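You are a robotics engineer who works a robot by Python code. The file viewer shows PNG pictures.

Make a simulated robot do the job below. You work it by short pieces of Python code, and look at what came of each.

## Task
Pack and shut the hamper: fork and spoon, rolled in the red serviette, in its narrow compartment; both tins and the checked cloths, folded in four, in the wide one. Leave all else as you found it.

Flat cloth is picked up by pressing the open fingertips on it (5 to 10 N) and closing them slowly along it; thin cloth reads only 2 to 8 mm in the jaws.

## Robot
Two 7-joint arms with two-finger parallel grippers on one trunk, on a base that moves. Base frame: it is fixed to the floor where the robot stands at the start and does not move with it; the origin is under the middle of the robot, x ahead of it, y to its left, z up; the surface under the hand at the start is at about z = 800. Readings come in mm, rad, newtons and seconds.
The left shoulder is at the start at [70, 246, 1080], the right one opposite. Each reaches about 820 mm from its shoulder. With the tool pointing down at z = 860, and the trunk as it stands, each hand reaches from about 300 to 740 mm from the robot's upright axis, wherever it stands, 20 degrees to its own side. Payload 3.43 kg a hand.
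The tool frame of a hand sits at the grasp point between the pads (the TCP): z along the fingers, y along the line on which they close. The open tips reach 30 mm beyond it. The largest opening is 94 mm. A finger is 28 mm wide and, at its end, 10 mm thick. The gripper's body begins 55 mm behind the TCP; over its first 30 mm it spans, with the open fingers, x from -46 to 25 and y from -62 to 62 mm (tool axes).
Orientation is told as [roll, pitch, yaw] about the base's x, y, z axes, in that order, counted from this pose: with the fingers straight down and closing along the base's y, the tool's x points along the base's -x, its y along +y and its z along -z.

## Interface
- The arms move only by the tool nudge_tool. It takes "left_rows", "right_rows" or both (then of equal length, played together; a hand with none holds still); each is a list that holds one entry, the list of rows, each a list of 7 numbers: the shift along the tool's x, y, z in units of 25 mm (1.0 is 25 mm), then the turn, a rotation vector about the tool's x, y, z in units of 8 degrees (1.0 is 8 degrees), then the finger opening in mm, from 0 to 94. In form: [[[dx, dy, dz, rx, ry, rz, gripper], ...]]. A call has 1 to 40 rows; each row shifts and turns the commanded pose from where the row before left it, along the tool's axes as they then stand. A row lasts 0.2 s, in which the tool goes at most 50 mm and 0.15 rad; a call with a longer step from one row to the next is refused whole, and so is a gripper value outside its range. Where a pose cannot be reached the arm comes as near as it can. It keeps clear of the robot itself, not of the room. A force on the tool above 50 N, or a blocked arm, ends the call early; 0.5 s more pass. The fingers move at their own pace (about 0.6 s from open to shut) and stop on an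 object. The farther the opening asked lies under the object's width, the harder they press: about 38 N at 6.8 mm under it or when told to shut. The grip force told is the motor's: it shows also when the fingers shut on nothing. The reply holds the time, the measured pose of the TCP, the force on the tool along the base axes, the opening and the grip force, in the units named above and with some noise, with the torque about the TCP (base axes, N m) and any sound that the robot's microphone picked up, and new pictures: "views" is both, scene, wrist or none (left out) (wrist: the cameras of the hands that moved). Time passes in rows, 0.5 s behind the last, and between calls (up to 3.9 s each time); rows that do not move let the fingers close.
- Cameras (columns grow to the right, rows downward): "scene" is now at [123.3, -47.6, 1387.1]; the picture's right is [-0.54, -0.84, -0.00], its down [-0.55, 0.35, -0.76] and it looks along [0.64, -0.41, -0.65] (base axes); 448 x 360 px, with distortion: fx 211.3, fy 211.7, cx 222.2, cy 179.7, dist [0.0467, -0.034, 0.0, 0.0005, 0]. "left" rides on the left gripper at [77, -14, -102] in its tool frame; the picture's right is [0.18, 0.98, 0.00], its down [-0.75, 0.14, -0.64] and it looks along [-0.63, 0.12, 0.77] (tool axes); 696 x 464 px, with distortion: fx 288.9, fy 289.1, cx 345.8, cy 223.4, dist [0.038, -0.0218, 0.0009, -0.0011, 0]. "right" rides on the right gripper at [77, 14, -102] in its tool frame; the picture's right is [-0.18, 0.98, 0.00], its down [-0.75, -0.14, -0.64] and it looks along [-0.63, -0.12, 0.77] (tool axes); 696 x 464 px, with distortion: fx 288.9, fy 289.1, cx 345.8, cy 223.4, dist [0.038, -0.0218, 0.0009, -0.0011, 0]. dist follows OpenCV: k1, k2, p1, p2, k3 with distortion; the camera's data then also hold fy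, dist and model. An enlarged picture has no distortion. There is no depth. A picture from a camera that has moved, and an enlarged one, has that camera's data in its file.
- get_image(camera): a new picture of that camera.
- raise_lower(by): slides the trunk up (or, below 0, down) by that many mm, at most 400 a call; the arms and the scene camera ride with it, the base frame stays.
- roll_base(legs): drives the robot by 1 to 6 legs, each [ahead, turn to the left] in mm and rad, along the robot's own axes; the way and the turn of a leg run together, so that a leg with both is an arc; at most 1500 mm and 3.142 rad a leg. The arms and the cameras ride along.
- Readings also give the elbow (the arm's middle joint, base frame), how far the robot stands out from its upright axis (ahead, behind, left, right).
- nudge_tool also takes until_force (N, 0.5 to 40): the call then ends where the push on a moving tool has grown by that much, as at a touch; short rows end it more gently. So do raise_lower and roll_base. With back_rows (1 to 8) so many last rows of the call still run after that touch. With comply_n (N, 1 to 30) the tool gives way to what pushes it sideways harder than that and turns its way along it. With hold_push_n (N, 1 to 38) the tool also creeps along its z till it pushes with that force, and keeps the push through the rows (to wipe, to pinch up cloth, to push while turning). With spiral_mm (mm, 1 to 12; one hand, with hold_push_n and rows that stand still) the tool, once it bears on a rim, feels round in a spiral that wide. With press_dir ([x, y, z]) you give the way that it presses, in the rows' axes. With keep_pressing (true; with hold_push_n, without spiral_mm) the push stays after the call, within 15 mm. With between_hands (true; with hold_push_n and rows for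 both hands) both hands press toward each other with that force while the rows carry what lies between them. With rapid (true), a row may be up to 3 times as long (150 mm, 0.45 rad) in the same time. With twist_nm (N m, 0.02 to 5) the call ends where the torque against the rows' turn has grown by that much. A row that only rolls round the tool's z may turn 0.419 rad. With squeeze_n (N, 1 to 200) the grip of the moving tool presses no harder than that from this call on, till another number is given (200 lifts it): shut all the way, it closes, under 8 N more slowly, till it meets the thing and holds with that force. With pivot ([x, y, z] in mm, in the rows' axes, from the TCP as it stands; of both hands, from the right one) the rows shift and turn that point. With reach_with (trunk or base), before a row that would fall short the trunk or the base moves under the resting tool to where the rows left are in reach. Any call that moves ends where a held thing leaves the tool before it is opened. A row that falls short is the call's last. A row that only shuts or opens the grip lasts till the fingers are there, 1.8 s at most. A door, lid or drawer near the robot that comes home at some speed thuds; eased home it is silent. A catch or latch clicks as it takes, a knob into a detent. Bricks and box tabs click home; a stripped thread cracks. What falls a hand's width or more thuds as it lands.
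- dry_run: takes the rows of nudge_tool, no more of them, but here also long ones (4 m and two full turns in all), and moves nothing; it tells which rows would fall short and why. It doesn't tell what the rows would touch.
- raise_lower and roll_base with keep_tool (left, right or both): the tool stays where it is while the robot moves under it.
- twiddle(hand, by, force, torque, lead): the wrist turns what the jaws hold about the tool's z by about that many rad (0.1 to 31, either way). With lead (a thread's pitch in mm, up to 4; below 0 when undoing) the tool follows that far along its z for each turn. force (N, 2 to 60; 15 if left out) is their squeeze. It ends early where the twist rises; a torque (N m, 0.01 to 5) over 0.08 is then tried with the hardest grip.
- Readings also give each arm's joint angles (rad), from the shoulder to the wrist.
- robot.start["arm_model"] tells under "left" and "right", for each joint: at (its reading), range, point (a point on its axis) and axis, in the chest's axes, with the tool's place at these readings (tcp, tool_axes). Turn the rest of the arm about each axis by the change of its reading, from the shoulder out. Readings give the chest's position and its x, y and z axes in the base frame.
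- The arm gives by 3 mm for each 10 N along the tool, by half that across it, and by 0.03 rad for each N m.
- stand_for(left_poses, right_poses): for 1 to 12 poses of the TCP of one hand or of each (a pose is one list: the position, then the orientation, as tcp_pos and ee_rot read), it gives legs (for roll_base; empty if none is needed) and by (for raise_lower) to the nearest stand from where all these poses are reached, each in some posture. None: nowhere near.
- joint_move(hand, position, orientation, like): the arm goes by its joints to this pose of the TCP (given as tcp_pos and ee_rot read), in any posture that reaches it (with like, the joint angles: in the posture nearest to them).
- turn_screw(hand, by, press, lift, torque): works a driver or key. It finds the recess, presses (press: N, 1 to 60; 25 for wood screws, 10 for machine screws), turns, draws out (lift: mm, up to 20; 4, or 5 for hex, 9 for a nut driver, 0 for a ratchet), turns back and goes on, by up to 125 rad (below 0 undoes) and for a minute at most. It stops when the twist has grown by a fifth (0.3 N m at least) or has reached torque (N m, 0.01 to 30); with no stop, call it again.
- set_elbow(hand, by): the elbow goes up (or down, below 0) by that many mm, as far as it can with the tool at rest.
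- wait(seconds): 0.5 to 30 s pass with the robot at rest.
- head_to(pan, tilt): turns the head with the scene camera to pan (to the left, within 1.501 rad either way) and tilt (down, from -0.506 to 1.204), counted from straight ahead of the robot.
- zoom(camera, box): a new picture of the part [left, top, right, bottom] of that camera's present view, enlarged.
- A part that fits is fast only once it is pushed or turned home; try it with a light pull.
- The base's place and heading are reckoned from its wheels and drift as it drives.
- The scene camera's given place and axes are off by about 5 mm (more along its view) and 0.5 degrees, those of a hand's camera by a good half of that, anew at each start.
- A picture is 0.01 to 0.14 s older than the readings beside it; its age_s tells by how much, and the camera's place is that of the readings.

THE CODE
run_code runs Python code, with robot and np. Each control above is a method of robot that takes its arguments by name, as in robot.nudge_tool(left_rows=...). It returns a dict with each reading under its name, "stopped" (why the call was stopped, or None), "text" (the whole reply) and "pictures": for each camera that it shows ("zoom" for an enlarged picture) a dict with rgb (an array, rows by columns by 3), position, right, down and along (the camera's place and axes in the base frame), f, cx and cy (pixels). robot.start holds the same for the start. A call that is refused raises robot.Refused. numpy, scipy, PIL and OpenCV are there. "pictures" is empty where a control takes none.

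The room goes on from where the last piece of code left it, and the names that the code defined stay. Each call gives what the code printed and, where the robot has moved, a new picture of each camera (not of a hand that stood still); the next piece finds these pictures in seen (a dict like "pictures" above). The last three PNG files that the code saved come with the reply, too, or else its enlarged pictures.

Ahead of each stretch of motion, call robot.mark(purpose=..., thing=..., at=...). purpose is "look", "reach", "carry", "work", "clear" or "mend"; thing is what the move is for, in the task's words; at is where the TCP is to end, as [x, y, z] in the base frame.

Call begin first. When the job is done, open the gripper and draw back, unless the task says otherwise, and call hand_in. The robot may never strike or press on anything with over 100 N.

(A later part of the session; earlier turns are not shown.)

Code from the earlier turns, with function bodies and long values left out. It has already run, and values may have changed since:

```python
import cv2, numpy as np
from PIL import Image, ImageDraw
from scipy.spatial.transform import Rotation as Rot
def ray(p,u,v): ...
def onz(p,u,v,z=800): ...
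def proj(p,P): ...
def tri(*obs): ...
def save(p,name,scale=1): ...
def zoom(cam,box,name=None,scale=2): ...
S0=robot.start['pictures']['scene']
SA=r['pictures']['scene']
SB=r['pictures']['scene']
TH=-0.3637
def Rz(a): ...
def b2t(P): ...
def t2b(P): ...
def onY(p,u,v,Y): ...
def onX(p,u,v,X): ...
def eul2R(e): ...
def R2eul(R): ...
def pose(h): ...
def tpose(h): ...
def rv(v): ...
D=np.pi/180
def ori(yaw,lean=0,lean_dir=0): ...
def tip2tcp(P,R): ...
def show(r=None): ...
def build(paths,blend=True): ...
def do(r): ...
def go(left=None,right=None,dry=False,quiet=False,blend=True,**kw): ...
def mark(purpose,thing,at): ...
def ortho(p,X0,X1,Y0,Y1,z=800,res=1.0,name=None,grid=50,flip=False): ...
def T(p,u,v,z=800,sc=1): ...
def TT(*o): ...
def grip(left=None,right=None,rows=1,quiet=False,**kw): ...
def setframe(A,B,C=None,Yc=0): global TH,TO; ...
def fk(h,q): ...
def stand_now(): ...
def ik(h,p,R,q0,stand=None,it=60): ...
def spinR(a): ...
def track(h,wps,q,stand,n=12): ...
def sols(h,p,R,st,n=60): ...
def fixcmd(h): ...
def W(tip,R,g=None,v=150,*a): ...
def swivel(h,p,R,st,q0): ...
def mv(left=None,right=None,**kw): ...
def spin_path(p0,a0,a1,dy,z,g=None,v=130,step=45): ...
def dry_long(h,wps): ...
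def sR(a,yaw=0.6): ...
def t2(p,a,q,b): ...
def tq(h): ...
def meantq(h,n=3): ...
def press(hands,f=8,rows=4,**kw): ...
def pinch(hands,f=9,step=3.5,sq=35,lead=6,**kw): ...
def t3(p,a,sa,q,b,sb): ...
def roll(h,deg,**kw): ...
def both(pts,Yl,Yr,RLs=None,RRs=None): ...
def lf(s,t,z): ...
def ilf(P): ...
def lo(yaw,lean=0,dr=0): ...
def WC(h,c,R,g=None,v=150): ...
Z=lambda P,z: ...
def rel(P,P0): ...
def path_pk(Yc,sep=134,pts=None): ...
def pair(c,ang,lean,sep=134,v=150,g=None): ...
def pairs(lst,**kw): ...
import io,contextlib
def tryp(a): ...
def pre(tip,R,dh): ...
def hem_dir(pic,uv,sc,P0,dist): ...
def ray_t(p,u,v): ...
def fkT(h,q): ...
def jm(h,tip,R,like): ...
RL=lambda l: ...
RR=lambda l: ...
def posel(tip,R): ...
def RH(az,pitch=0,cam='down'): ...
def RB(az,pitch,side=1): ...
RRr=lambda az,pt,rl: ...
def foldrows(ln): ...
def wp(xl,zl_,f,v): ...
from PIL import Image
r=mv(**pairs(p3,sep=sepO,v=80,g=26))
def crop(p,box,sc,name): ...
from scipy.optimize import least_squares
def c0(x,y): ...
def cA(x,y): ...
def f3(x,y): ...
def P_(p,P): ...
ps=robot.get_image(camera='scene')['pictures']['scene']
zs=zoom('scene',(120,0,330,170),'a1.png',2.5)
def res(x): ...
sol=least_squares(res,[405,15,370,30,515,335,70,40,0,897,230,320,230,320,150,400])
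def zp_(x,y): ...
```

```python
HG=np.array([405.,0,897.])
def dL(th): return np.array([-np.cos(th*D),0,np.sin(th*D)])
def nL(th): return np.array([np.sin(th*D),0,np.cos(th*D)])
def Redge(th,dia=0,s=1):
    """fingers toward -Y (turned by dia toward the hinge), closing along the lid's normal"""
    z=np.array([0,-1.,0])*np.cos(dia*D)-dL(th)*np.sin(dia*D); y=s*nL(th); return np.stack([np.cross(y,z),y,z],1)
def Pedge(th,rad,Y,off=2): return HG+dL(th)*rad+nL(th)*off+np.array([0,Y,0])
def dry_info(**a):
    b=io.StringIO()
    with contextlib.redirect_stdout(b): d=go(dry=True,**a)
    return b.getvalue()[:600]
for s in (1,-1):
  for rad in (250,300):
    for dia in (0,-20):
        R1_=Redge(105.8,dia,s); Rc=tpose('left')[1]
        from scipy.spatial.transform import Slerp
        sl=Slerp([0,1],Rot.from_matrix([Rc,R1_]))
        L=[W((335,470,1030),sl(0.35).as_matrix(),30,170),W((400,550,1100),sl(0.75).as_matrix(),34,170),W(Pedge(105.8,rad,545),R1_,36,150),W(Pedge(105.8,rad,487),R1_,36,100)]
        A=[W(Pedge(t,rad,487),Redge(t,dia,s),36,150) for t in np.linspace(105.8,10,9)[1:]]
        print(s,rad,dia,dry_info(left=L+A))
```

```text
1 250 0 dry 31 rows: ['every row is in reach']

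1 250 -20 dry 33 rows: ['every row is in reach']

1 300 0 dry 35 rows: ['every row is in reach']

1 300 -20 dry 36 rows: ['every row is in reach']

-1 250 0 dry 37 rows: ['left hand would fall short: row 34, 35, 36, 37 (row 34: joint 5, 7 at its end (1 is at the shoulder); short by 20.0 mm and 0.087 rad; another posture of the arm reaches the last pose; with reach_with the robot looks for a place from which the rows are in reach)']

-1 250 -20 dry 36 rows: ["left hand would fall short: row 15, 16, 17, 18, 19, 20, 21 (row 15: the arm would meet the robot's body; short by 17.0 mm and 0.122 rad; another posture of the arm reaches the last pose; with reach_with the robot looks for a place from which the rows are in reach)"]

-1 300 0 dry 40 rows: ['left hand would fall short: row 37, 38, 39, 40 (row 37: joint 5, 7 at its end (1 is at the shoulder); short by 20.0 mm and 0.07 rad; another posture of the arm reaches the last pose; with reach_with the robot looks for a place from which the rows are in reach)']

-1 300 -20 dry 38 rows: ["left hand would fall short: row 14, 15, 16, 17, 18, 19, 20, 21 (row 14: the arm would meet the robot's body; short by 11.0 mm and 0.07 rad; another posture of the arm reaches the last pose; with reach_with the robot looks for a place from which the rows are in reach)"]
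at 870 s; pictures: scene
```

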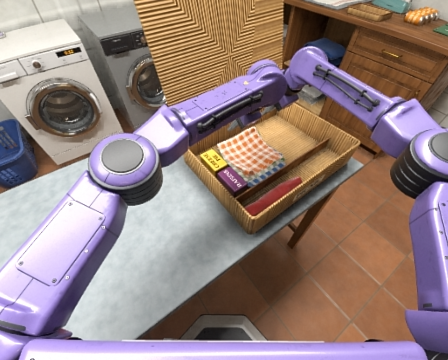

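```python
rad=270; R1_=Redge(105.8); sl=Slerp([0,1],Rot.from_matrix([tpose('left')[1],R1_]))
L=[W((335,470,1030),sl(0.35).as_matrix(),30,190),W((400,555,1105),sl(0.75).as_matrix(),36,190),W(Pedge(105.8,rad,545),R1_,40,150)]
Rr=[W((200,235,1020),ori(90,26,0),30,200),W((80,248,1060),ori(90,17,0),34,200),W((5,255,1072),ori(90,12,0),38,170)]
print(dry_info(left=L,right=Rr))
mark('reach','hamper lid',Pedge(105.8,rad,517))
r=mv(left=L,right=Rr)
```

```text
dry 14 rows: ['every row is in reach']

left tcp [ 479.9  575.6 1156.1] tip [ 479.9  545.6 1156.1] z [   0. -100.   -0.] x [-27.   0. -96.] w 38.4 gf 0.1 F [0.6 2.  1.7] q [1.33, 0.91, 2.17, 1.27, -0.45, -0.87, -0.55] elb [ 258.2  995.7 1052. ]
right tcp [  -1.4  254.3 1100.6] tip [   4.9  254.4 1071.3] z [ 21.   0. -98.] x [  -0. -100.   -0.] w 37.6 gf 0.1 F [ 0.8  1.1 -0.8] q [2.39, 1.09, 1.17, 1.76, -0.5, -1.98, -0.89] elb [-362.   272.5 1189. ]
base [-222.9  780.4] 324.3 chest z 1081.6 t 873.5
>> left joints allow a turn about the tool's z of: [2.618, -4.189]
>> right joints allow a turn about the tool's z of: [4.363, -2.793]
at 873 s; pictures: scene, right, left
```

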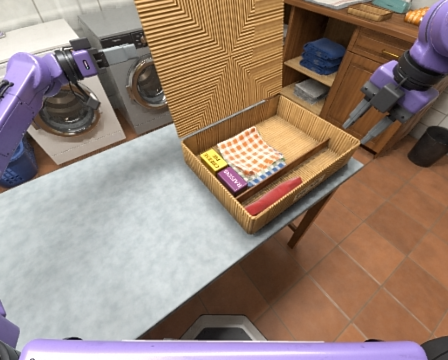

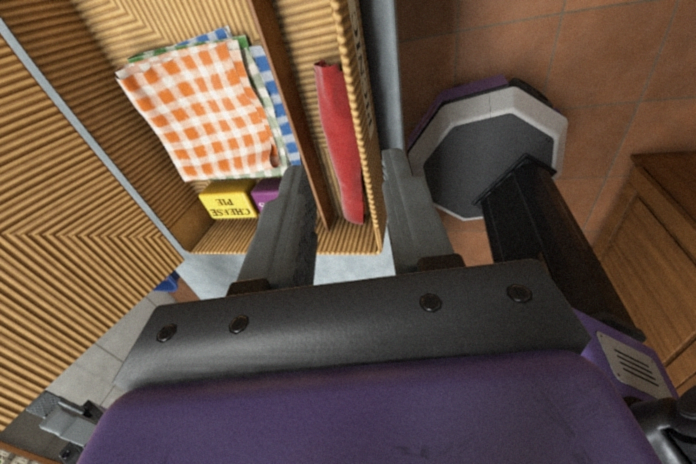

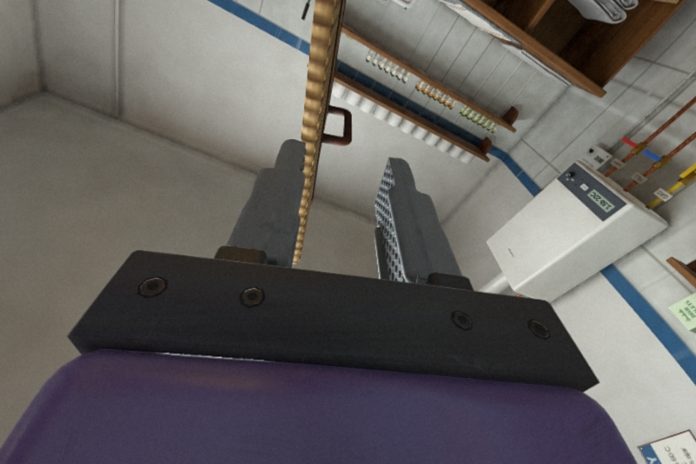

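```python
pl=seen['left'];pr=seen['right'];ps=seen['scene']
zl=zoom('left',(200,0,460,270)); save(zl,'a1.png',2)
zs=zoom('scene',(110,0,300,170)); save(zs,'a2.png',2.5)
zr=zoom('right',(0,0,400,300)); save(zr,'a3.png',2)
```

```text
at 873 s; pictures: a1.png, a2.png, a3.png
```

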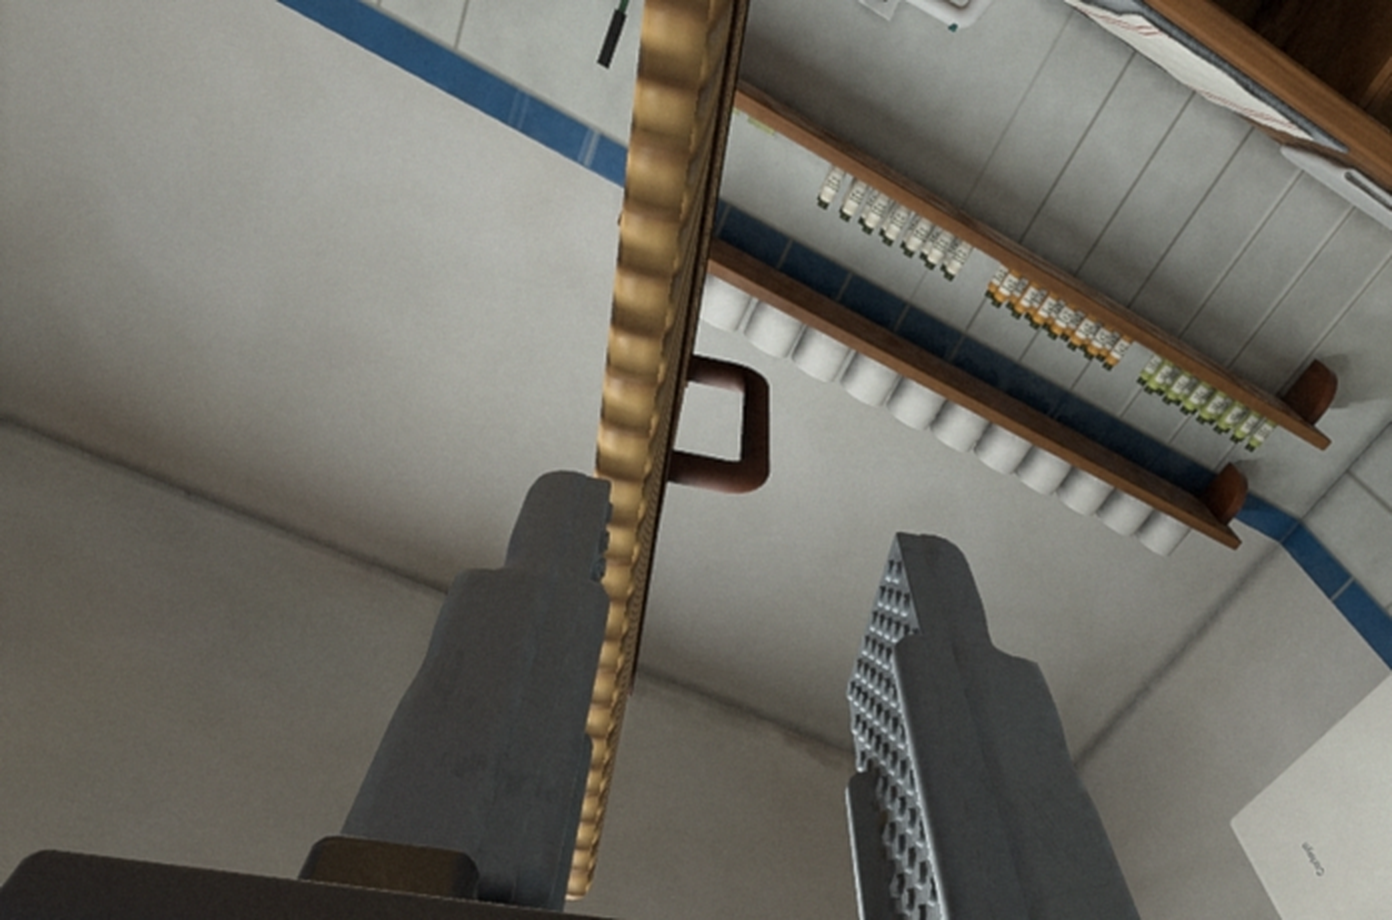

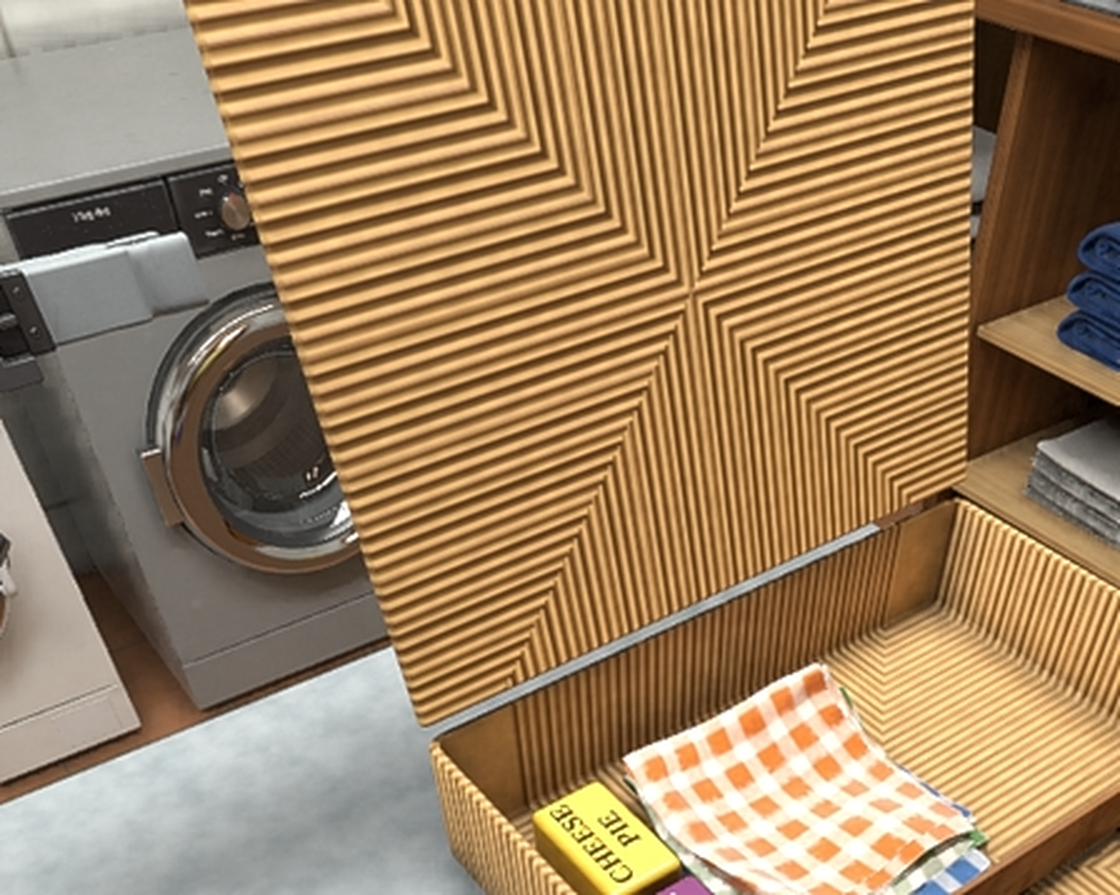

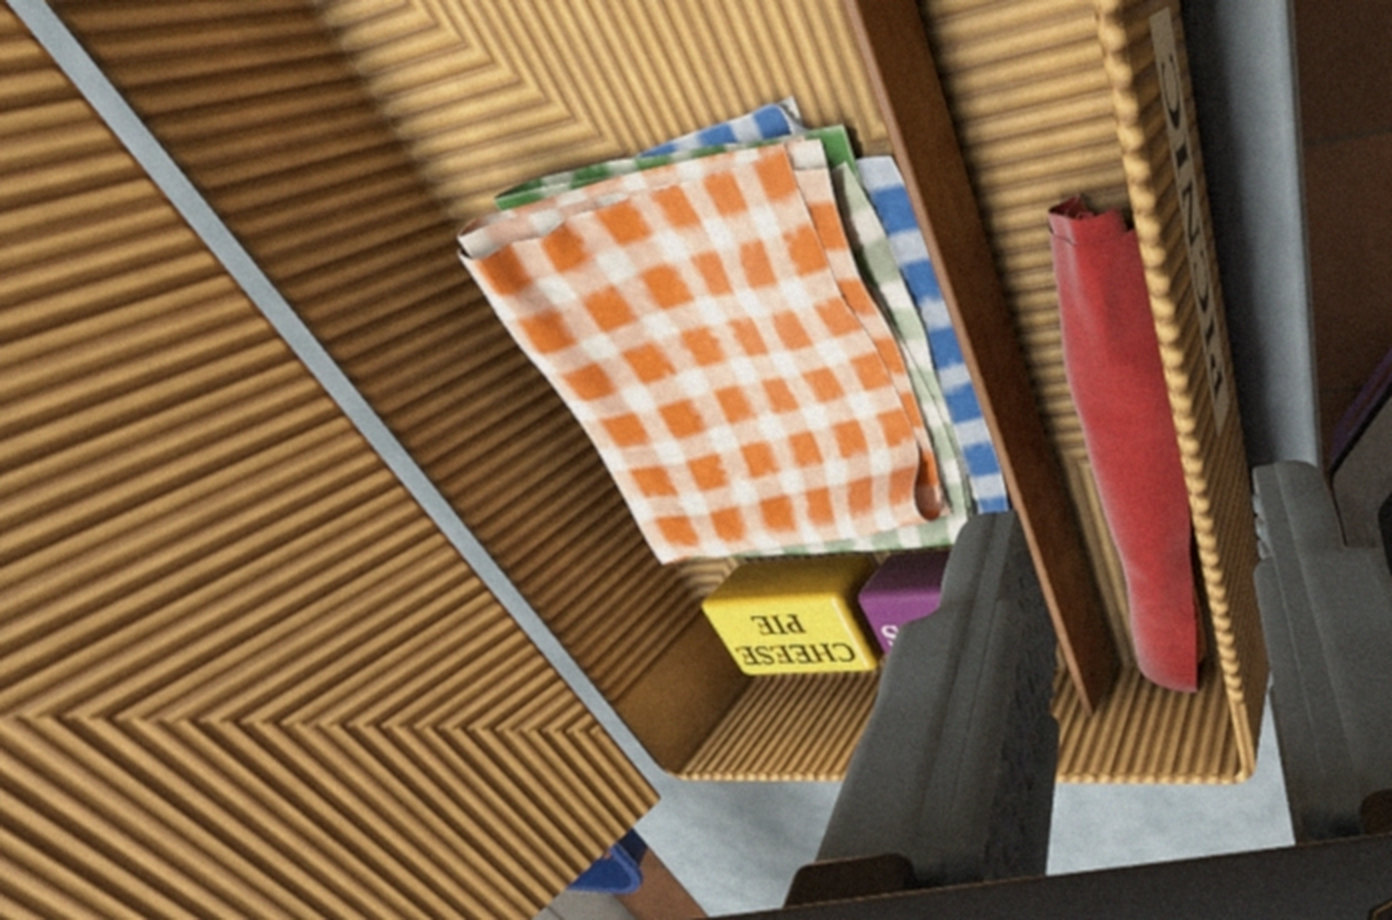

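```python
print('lid bottom-left',t3(zs,(420,726),2.5,zr,(660,800),2))
print('rim back-left',t3(zs,(436,742),2.5,zr,(668,775),2))
print('rim front-left',t3(ps,(757,660),3,zr,(1250,782),2))
print('orange far-left',t3(zs,(623,759),2.5,zr,(664,563),2))
def plane(p,a,b,sc):
    o,d1=ray(p,a[0]/sc-.5,a[1]/sc-.5); _,d2=ray(p,b[0]/sc-.5,b[1]/sc-.5)
    o=b2t(o); n=np.cross(d1@Rz(TH),d2@Rz(TH)); n/=np.linalg.norm(n); return n,n@o
def line_at(pA,pB,z):
    A=np.array([pA[0],pB[0],[0,0,1.]]); return np.linalg.solve(A,[pA[1],pB[1],z])
pS=plane(zs,(187,0),(418,722),2.5); pLi=plane(zl,(643,0),(598,470),2); pLo=plane(zl,(712,0),(586,897),2)
for z in (905,1000,1100,1157,1265): print(z,np.round(line_at(pS,pLi,z),1),np.round(line_at(pS,pLo,z),1))
for Y in (503,): 
    print('top corner',np.round(onY(zl,567/2,897/2,Y),1),np.round(onY(zl,586/2,897/2,Y),1))
print('far top corner',np.round(onY(zl,633/2,690/2,20),1),'far edge',np.round(onY(zl,748/2,0,20),1))
for nm,q,Y in (('bar near',(753,472),315),('bar far',(756,381),208),('foot near',(670,467),318),('foot far',(690,367),205)): print(nm,np.round(onY(zl,q[0]/2,q[1]/2,Y),1))
print(np.round(b2t(zl['position']),1))
```

```text
lid bottom-left (array([387.3, 506.1, 920.6]), [0.5, 0.5])
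rim back-left (array([385.7, 498.7, 906.4]), [1.5, 1.5])
rim front-left (array([ 33.2, 498.7, 901. ]), [0.0, 0.0])
orange far-left (array([352. , 382.6, 854.5]), [0.7, 0.7])
905 [381.4 507.6 905. ] [393.2 503.9 905. ]
1000 [ 407.8  507.6 1000. ] [ 418.5  504.3 1000. ]
1100 [ 435.6  507.6 1100. ] [ 445.1  504.6 1100. ]
1157 [ 451.5  507.6 1157. ] [ 460.2  504.9 1157. ]
1265 [ 481.5  507.6 1265. ] [ 489.   505.3 1265. ]
top corner [ 488.1  503.  1279.5] [ 492.5  503.  1277.3]
far top corner [ 572.6   20.  1555. ] far edge [ 459.    20.  1112.4]
bar near [ 517.8  315.  1228.7]
bar far [ 520.8  208.  1230.2]
foot near [ 488.1  318.  1239.6]
foot far [ 490.8  205.  1239. ]
[ 444.6  677.7 1086. ]
at 873 s; pictures: none, as the robot has not moved
```

```python
HG=np.array([398.,0,909.]); rad=260; off=-11; th0=105.5
R1_=Redge(th0)
L=[W(Pedge(th0,rad,524,off),R1_,40,90),W(Pedge(th0,rad,486,off),R1_,34,80)]
mark('reach','hamper lid',Pedge(th0,rad,516,off))
r=mv(left=L)
```

```text
left tcp [ 456.5  515.9 1162.5] tip [ 456.6  485.9 1162.4] z [   0. -100.   -0.] x [-27.   0. -96.] w 35.3 gf 0.0 F [0.9 3.  2.2] q [1.41, 0.8, 2.08, 1.26, -0.54, -0.74, -0.52] elb [ 263.4  961.6 1060. ]
right tcp [  -1.3  254.2 1100.5] tip [   5.   254.4 1071.2] z [ 21.   0. -98.] x [  -0. -100.   -0.] w 37.6 gf 0.1 F [ 1.   1.1 -0.8] q [2.39, 1.09, 1.17, 1.76, -0.5, -1.98, -0.89] elb [-362.   272.5 1189. ]
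base [-222.7  780.3] 324.3 chest z 1081.6 t 875.1
>> left joints allow a turn about the tool's z of: [2.618, -4.363]
at 875 s; pictures: scene, left
```

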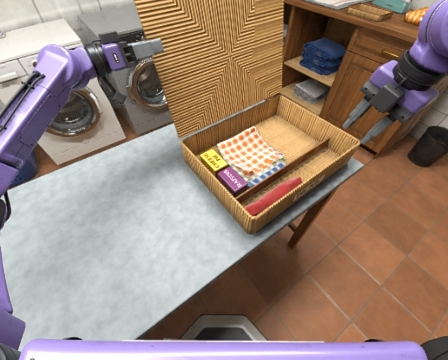

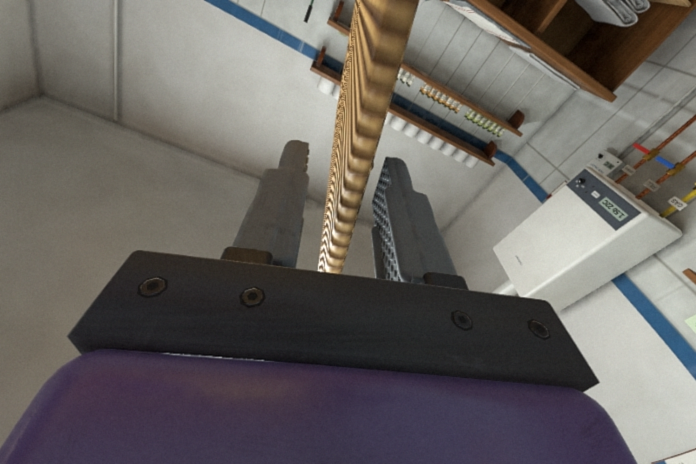

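```python
pl=seen['left']; zl=zoom('left',(250,80,450,280)); save(zl,'a1.png',2)
tp,Rt=tpose('left')
im=Image.fromarray(zl['rgb']).resize((1392,920),Image.LANCZOS); dr=ImageDraw.Draw(im)
for o_,c in ((-5,'red'),(0,'lime'),(5,'red')):
    pts=np.array([Pedge(th0,rr,506,off+o_) for rr in np.linspace(200,370,18)])
    uv=proj(zl,t2b(pts))*2+.5; dr.line([tuple(x) for x in uv],fill=c,width=1)
im.save('a1.png')
A=[W(Pedge(t,rad,486,off),Redge(t),None,130) for t in np.linspace(th0,10,17)[1:]]
print(dry_info(left=A))
```

```text
dry 18 rows: ['every row is in reach']
at 875 s; pictures: scene, a1.png
```

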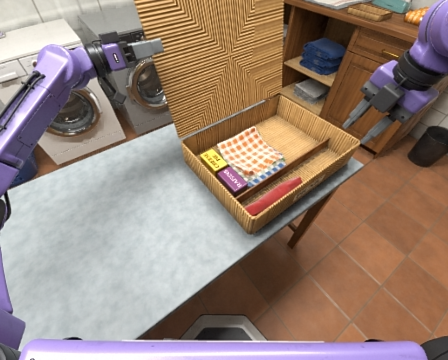

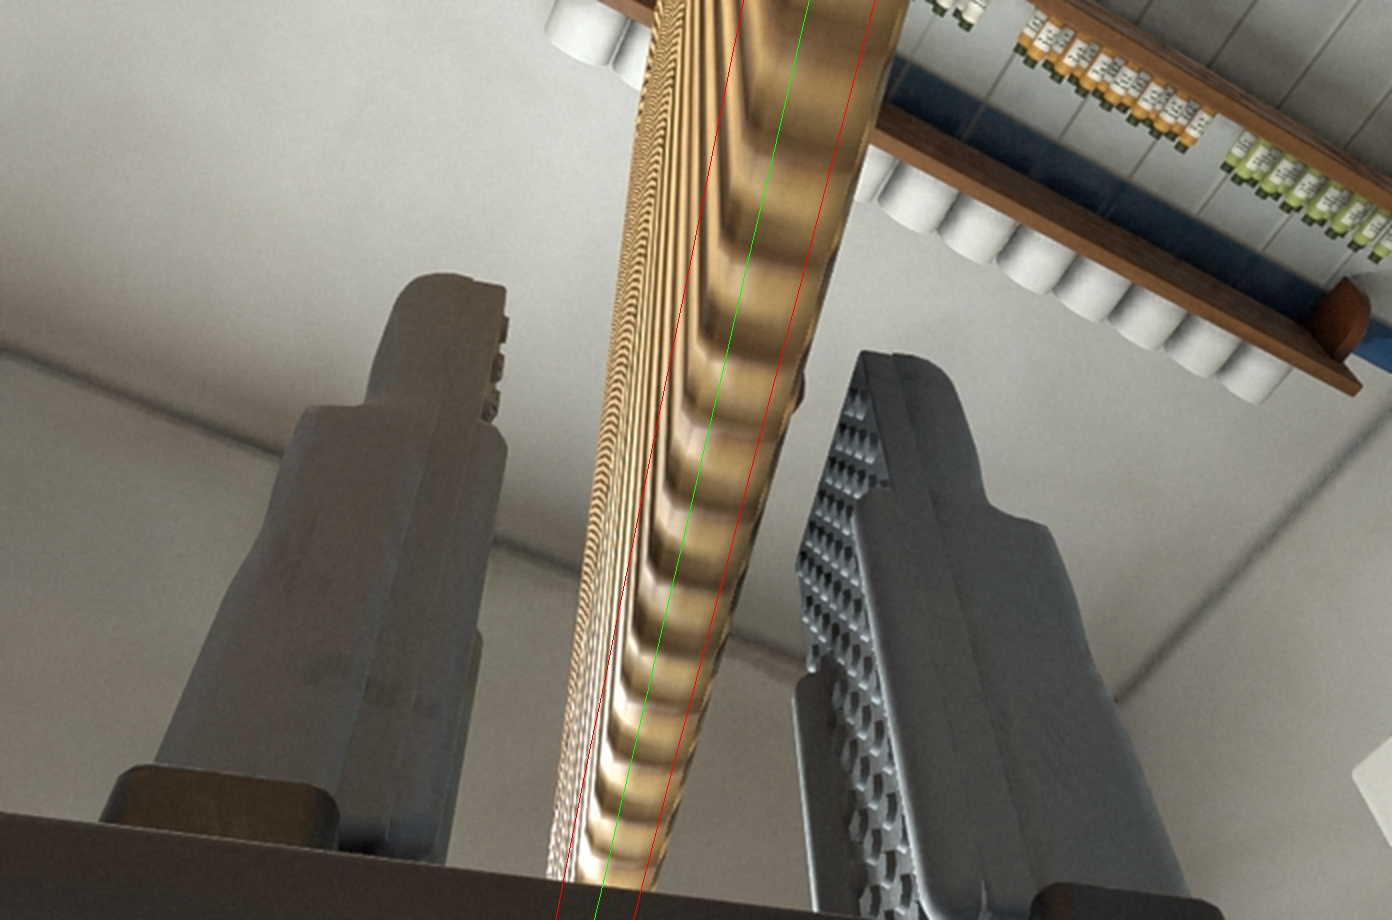

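```python
off=-9.5
mark('work','hamper lid',Pedge(10,rad,516,off))
grip(left=15,quiet=True)
A=[W(Pedge(t,rad,486,off),Redge(t),None,v) for t,v in ((102,50),(97,80),(91,110),(85,110),(80,110))]
r=mv(left=A); print(r['left_torque'], [l for l in r['text'].split('\n') if 'sound' in l.lower()])
```

```text
left tcp [ 342.6  516.3 1162.9] tip [ 342.8  486.3 1162.8] z [   1. -100.   -0.] x [ 17.   0. -99.] w 15.6 gf 0.3 F [-0.   2.6  1.6] q [1.42, 0.99, 1.99, 1.77, -0.95, -0.4, -0.59] elb [ 254.1 1015.9 1066. ]
right tcp [  -1.4  254.2 1100.5] tip [   4.9  254.3 1071.2] z [ 21.   0. -98.] x [  -0. -100.   -0.] w 37.6 gf 0.0 F [ 0.8  1.1 -0.8] q [2.39, 1.09, 1.17, 1.76, -0.5, -1.98, -0.89] elb [-362.   272.5 1190. ]
base [-222.7  780.3] 324.3 chest z 1082.5 t 877.9
>> left joints allow a turn about the tool's z of: [2.618, -5.236]
[-0.26, 0.11, 0.01] []
at 878 s; pictures: scene, left
```

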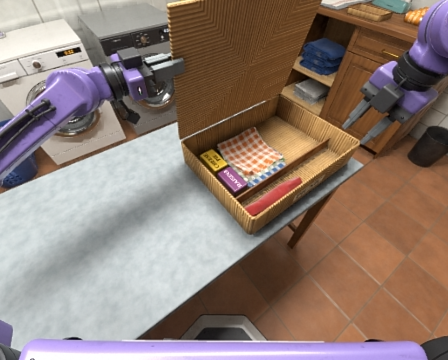

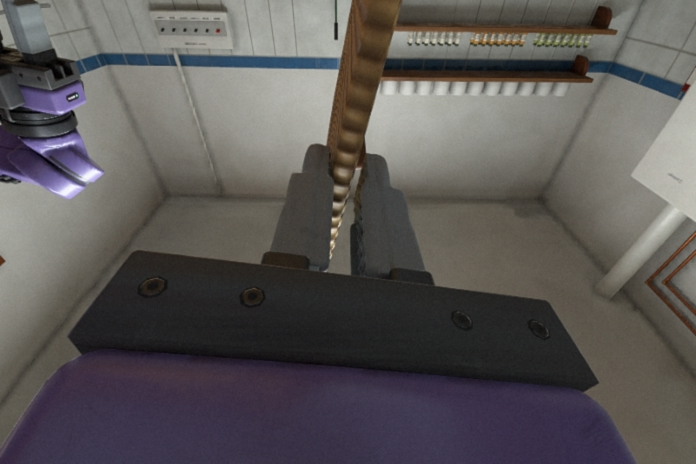

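```python
A=[W(Pedge(t,rad,486,off),Redge(t),None,v) for t,v in ((74,110),(67,135),(60,135),(53,135),(46,135),(39,135),(32,135),(25,120),(19,100),(14,80),(10,55))]
mark('work','hamper lid',Pedge(10,rad,516,off))
r=mv(left=A); print(r['left_torque'], [l for l in r['text'].split('\n') if 'sound' in l.lower()])
pr=robot.get_image(camera='right')['pictures']['right']
```

```text
left tcp [140.2 516.2 943.4] tip [140.2 486.2 943.3] z [   0. -100.   -0.] x [ 99.   0. -17.] w 16.0 gf 0.8 F [1.7 2.7 0.9] q [0.39, 0.81, 2.27, 2.29, -2.86, -0.31, -0.7] elb [ 170.  1036.7  891. ]
right tcp [  -1.8  254.3 1101. ] tip [   4.5  254.5 1071.7] z [ 21.   0. -98.] x [  -0. -100.   -0.] w 37.6 gf 0.1 F [ 0.7  0.9 -0.6] q [2.39, 1.09, 1.17, 1.76, -0.5, -1.98, -0.89] elb [-362.9  272.1 1190. ]
base [-222.7  780.3] 324.3 chest z 1082.5 t 881.6
>> left joints allow a turn about the tool's z of: [2.269, -4.363]
[-0.43, 0.21, -0.08] []
at 882 s; pictures: scene, left
```

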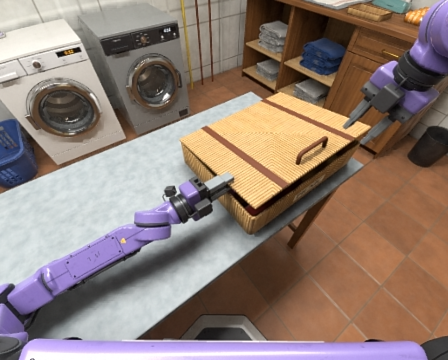

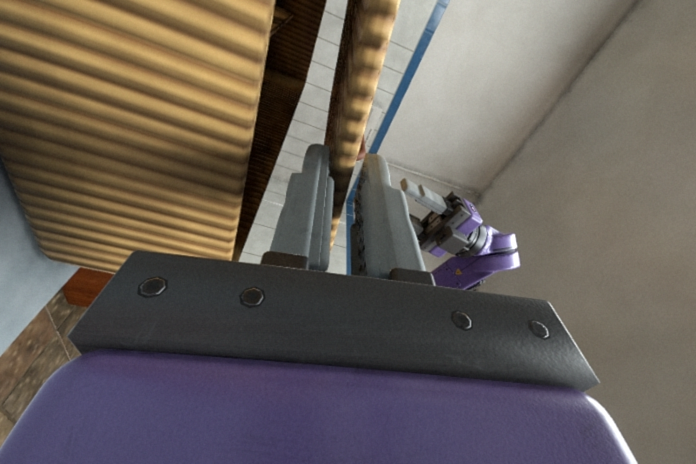

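```python
zs=zoom('scene',(270,110,350,185)); save(zs,'a1.png',2.5)
zr=zoom('right',(150,0,550,280)); save(zr,'a2.png',2)
```

```text
at 882 s; pictures: a1.png, a2.png
```

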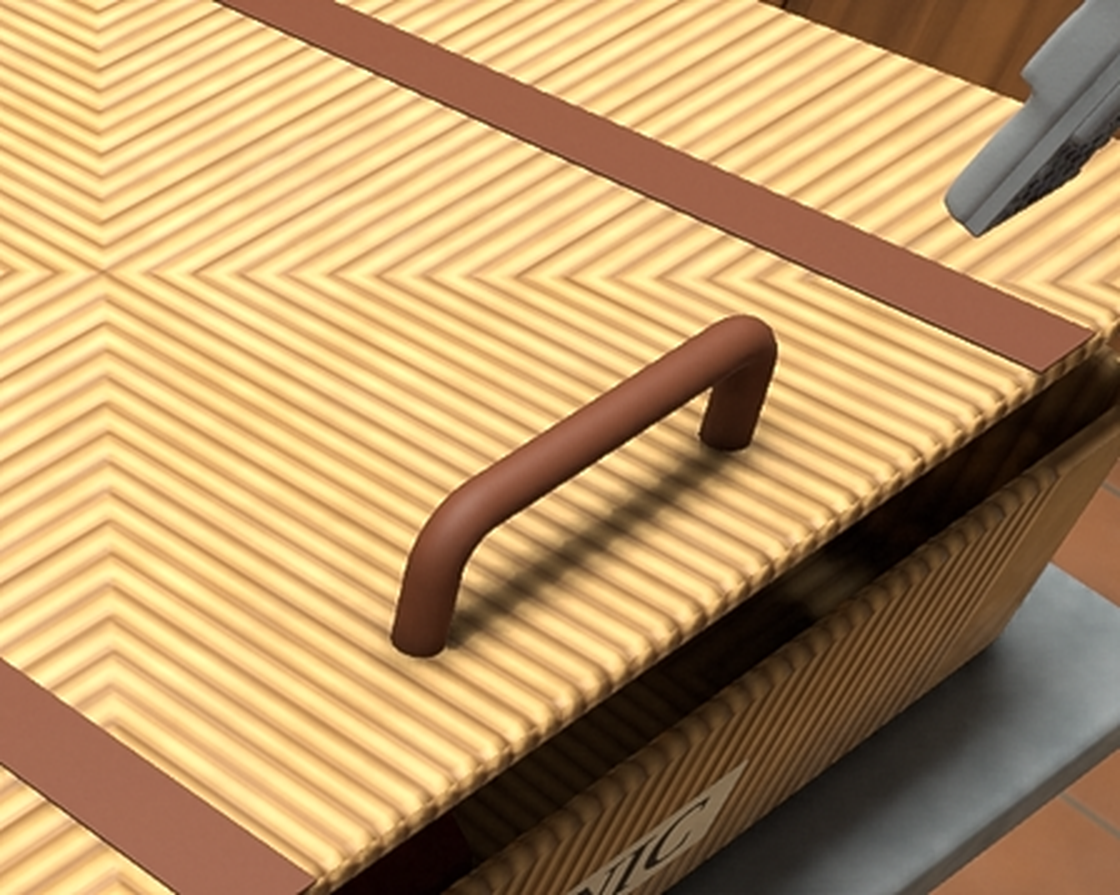

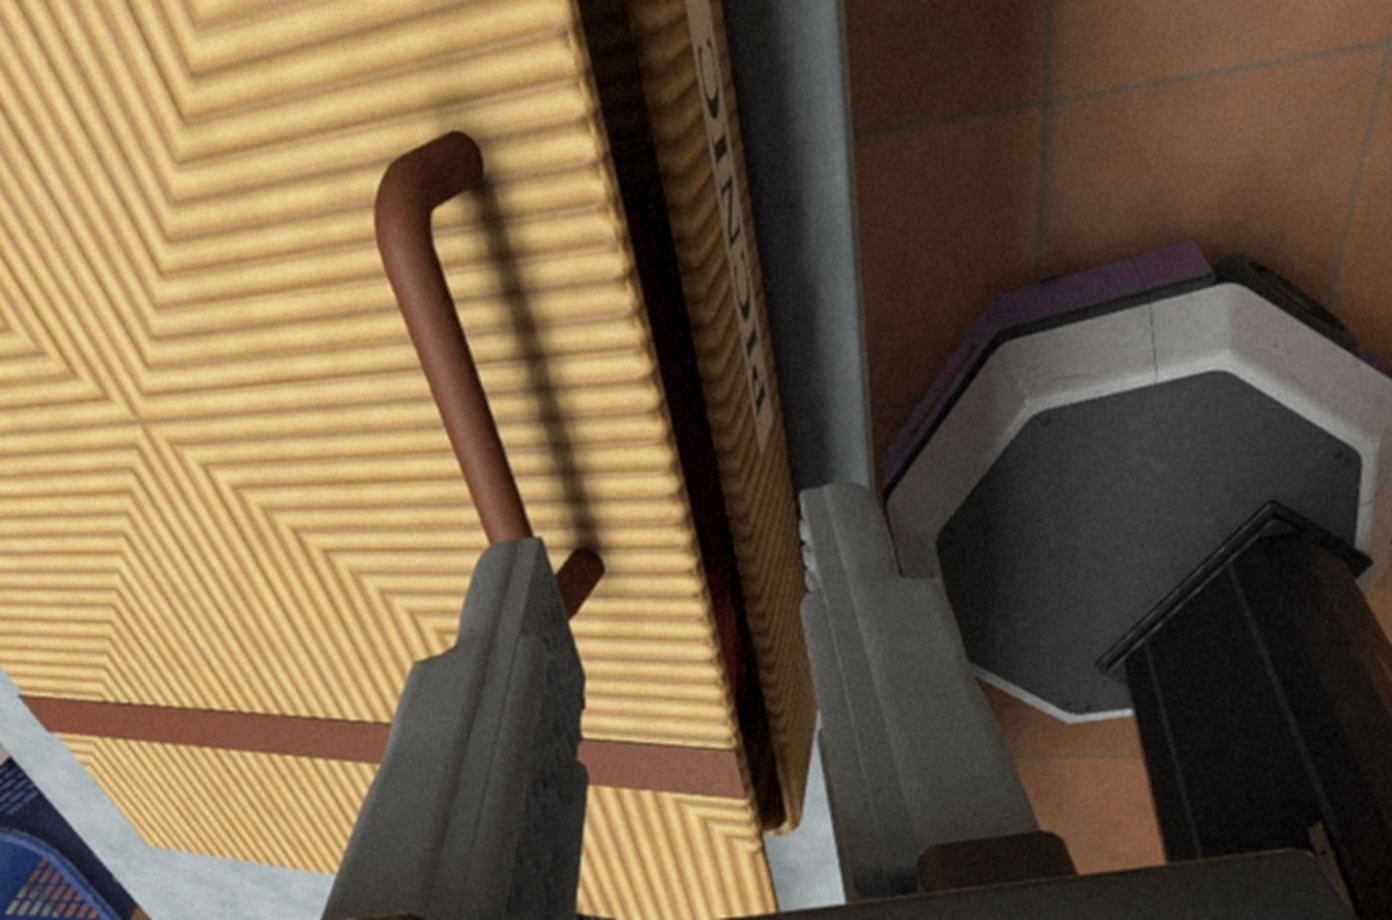

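```python
print('foot R',t3(zs,(725,434),2.5,zr,(460,156),2))
print('foot L',t3(zs,(419,638),2.5,zr,(586,564),2))
print('bend R',t3(zs,(748,342),2.5,zr,(403,195),2))
print('centre',t3(zs,(103,272),2.5,zr,(140,420),2))
print('strap end',t3(zs,(313,879),2.5,zr,(734,749),2))
pS=plane(zs,(480,505),(710,355),2.5); pR=plane(zr,(410,260),(508,530),2)
for Y in (230,262,290): print(np.round(np.linalg.solve(np.array([pS[0],pR[0],[0,1.,0]]),[pS[1],pR[1],Y]),1))
# with the lid's surface height known from the left hand
for z in (960,965,970): print(z,np.round(T(zr,230,78,z=z),1),np.round(T(zr,293,282,z=z),1),np.round(T(zs,725/2.5,434/2.5,z=z),1),np.round(T(zs,419/2.5,638/2.5,z=z),1))
for z in (990,995,1000): print(z,np.round(T(zr,205,130,z=z),1),np.round(T(zr,254,265,z=z),1))
```

```text
foot R (array([ 72.4, 207.4, 959.1]), [0.4, 0.4])
foot L (array([ 70.1, 317. , 959.6]), [0.3, 0.3])
bend R (array([ 76.3, 209.1, 985.2]), [0.0, 0.0])
centre (array([217.6, 265.5, 939.9]), [0.8, 0.8])
strap end (array([ 35. , 389.3, 963.8]), [0.2, 0.2])
[  70.7  230.  1001.6]
[  69.9  262.  1001.7]
[  69.2  290.  1001.7]
960 [ 72.4 207.3 960. ] [ 70.3 316.9 960. ] [ 71.6 208.7 960. ] [ 69.5 317.5 960. ]
965 [ 70.1 206.7 965. ] [ 68.  313.9 965. ] [ 69.2 214.7 965. ] [ 67.2 322.2 965. ]
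970 [ 67.8 206.  970. ] [ 65.8 311.  970. ] [ 66.9 220.7 970. ] [ 64.9 326.9 970. ]
990 [ 77.2 220.7 990. ] [ 75.6 287.6 990. ]
995 [ 74.4 219.6 995. ] [ 72.9 284.9 995. ]
1000 [  71.7  218.6 1000. ] [  70.2  282.2 1000. ]
at 882 s; pictures: none, as the robot has not moved
```

```python
Rr=[W((55,260,1040),ori(90,5,0),38,130),W((75,262,1010),ori(90,0,0),38,100),W((75,262,975),ori(90,0,0),36,70)]
mark('reach','handle of the hamper lid',(75,262,1005))
r=mv(right=Rr,quiet=True)
r=grip(right=0,squeeze_n=20)
```

```text
left tcp [140.5 516.1 943.1] tip [140.5 486.1 943. ] z [   0. -100.   -0.] x [ 99.   0. -17.] w 16.0 gf 1.8 F [0.8 3.8 0. ] q [0.4, 0.81, 2.27, 2.29, -2.86, -0.31, -0.7] elb [ 170.  1036.7  891. ]
right tcp [  75.4  261.4 1004. ] tip [ 75.5 261.5 974. ] z [   0.    0. -100.] x [   1. -100.   -0.] w 11.8 gf 16.2 F [ 2.1 -1.  -1.2] q [2.14, 0.77, 1.11, 1.54, -0.58, -1.87, -0.94] elb [-261.8  273.8 1192. ]
base [-222.7  780.3] 324.3 chest z 1082.2 t 885.7
>> left_mean force: [-1.79, -2.4, 0.56]
>> right_mean force: [-1.03, 0.13, -0.75]
>> right joints allow a turn about the tool's z of: [5.061, -2.793]
at 886 s; pictures: scene, right
```

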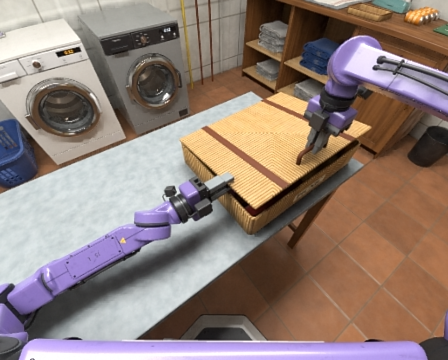

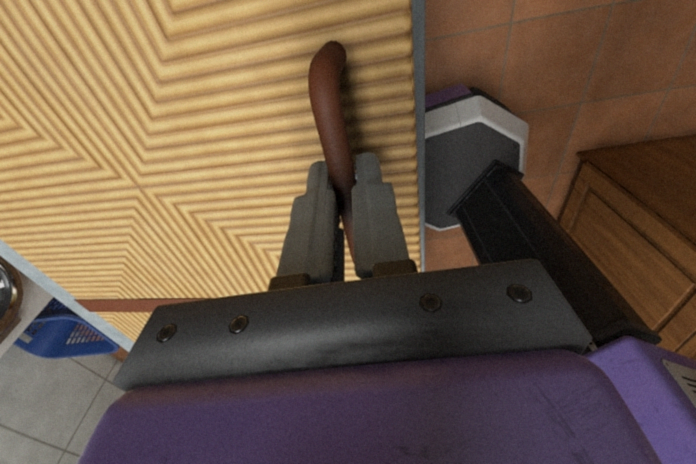

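```python
Rl=Redge(10)
L=[W((141,490,943.5),Rl,26,60,0.35),W((143,520,945),Rl,28,110),W((175,555,985),Redge(20),36,150),W((240,590,1060),Redge(35),50,160)]
print(dry_info(left=L))
mark('clear','hamper lid',(240,620,1060))
r=mv(left=L); print([l for l in r['text'].split('\n') if 'sound' in l.lower()])
```

```text
dry 10 rows: ['every row is in reach']

left tcp [ 239.3  619.8 1059.9] tip [ 239.4  589.8 1059.8] z [   0. -100.   -0.] x [ 82.   1. -57.] w 49.8 gf 0.1 F [1.1 2.6 1.3] q [1.41, 1.5, 1.66, 2.37, -2.73, 0.1, 0.08] elb [ 182.2 1141.1 1077. ]
right tcp [  75.3  261.5 1003.6] tip [ 75.4 261.6 973.6] z [   0.    0. -100.] x [   1. -100.   -0.] w 11.8 gf 18.8 F [ 2.1 -0.7 -0.9] q [2.13, 0.77, 1.11, 1.54, -0.58, -1.87, -0.95] elb [-261.8  273.8 1192. ]
base [-222.7  780.3] 324.3 chest z 1082.5 t 889.6
>> left joints allow a turn about the tool's z of: [3.142, -3.84]
[]
at 890 s; pictures: scene, left
```

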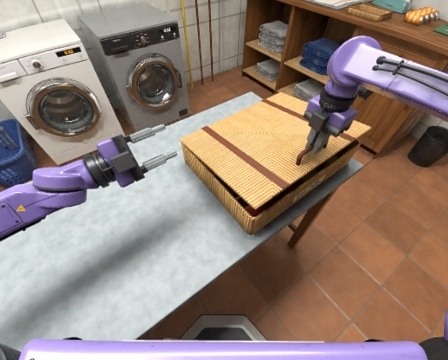

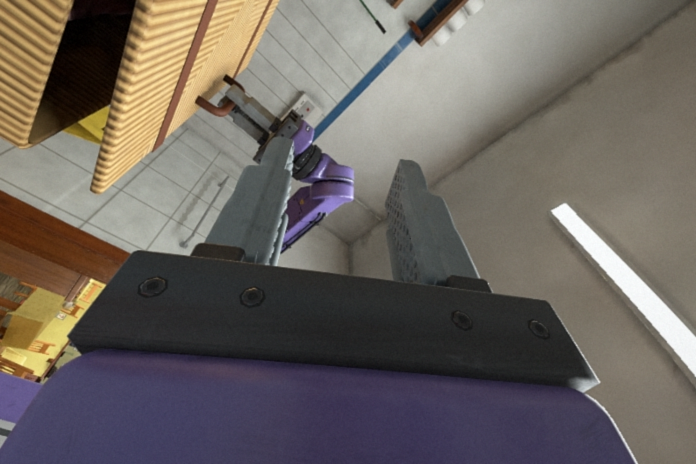

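```python
Ax=np.array([403.,0,909.]); tip0=np.array([75.4,261.6,973.6])
def arcR(a):
    Q=rv(np.array([0,-1.,0])*a*D)   # closing turn about the hinge
    return Q@(tip0-Ax)+Ax, Q@ori(90,0,0)
print(arcR(9))
Rr=[W(*arcR(a),None,25) for a in (2,4,6,8,9.5,11)]
mark('work','hamper lid',tip2tcp(*arcR(9)))
r=mv(right=Rr,until_force=6); print(r['stopped'],[l for l in r['text'].split('\n') if 'sound' in l.lower()])
pl=robot.get_image(camera='left')['pictures']['left']; save(pl,'a1.png',2)
```

```text
(array([ 69.3, 261.6, 921.6]), array([[-0. , -1. ,  0.2],
       [-1. ,  0. ,  0. ],
       [-0. , -0.2, -1. ]]))
STOPPED: stopped in row 13 (right hand): the force on the tool changed by as much as was asked; the commanded pose now lies on the row's line, as far along as the tool got
left tcp [ 238.7  620.4 1060.4] tip [ 238.8  590.4 1060.3] z [   0. -100.   -0.] x [ 82.   1. -57.] w 49.8 gf 0.1 F [1.1 2.8 2. ] q [1.41, 1.5, 1.66, 2.37, -2.73, 0.1, 0.08] elb [ 182.2 1141.1 1077. ]
right tcp [ 65.7 261.3 959.2] tip [ 70.2 261.3 929.5] z [ 15.  -0. -99.] x [   1. -100.    0.] w 11.8 gf 19.2 F [-0.1  1.7 -0.8] q [2.06, 0.94, 1.14, 1.73, -0.83, -1.62, -1.0] elb [-297.9  258.8 1162. ]
base [-222.7  780.3] 324.3 chest z 1082.5 t 892.7
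>> right joints allow a turn about the tool's z of: [5.236, -2.094]
>> stopped in row 13 (right hand): the force on the tool changed by as much as was asked; the commanded pose now lies on the row's line, as far along as the tool got
stopped in row 13 (right hand): the force on the tool changed by as much as was asked; the commanded pose now lies on the row's line, as far along as the tool got []
at 893 s; pictures: scene, right, a1.png
```

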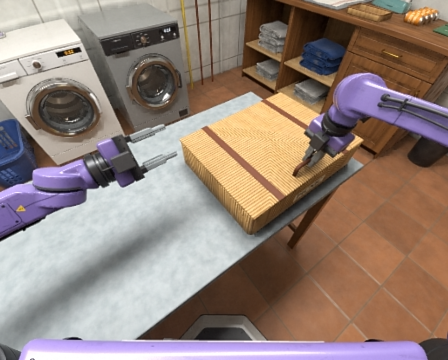

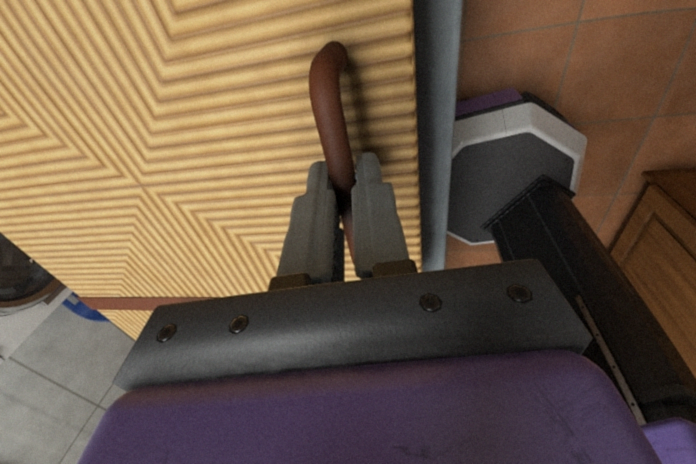

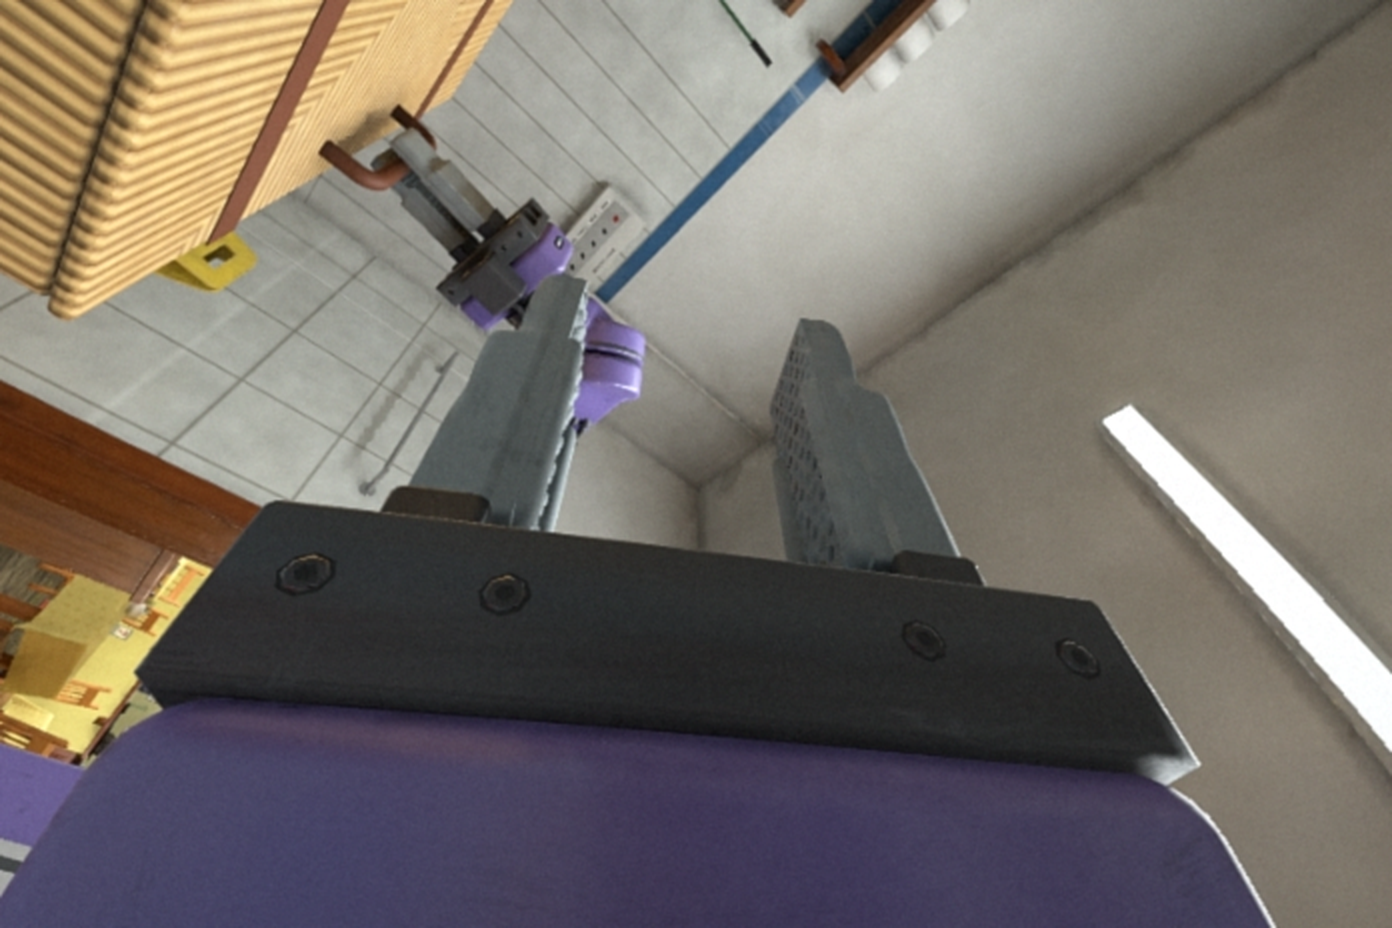

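```python
zs=zoom('scene',(170,120,290,240)); save(zs,'a1.png',2.5)
zl=zoom('left',(0,0,160,170)); save(zl,'a2.png',2)
print(r['text'])
```

```text
clock: 892.7
left_tcp_pos: [718.1, -417.6, 1060.4]
left_ee_rot: [1.567, -0.604, -0.438]
left_wrist_force: [-2.2, -2.1, 2.0]
left_torque: [-0.31, 0.13, -0.06]
left_grip_width: 49.8
left_gripper_force: 0.1
left_joint angles: [1.408, 1.503, 1.66, 2.368, -2.73, 0.096, 0.084]
left_elbow: [545.0, -912.0, 1077.0]
right_tcp_pos: [1028.7, -167.9, 959.2]
right_ee_rot: [-0.15, 0.005, -2.002]
right_wrist_force: [-0.6, -1.6, -0.8]
right_torque: [0.34, -0.08, 0.29]
right_grip_width: 11.8
right_gripper_force: 19.2
right_joint angles: [2.056, 0.935, 1.143, 1.728, -0.833, -1.616, -1.005]
right_elbow: [1358.0, -322.0, 1162.0]
right joints allow a turn about the tool's z of: [5.236, -2.094]
trunk travel left (down, up): [-663.0, 177.0]
robot x, y, heading: [1065.8, -760.5, 2.073]
stands out: [590.0, 270.0, 600.0, 540.0]
chest position: [1069.9, -760.9, 1082.5]
chest axes: [[-0.4792, 0.8777, 0.0001], [-0.8777, -0.4792, -0.0001], [0.0, -0.0001, 1.0]]
head pan, tilt: [0.0, 0.901]
stopped in row 13 (right hand): the force on the tool changed by as much as was asked; the commanded pose now lies on the row's line, as far along as the tool got
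at 893 s; pictures: a1.png, a2.png
```

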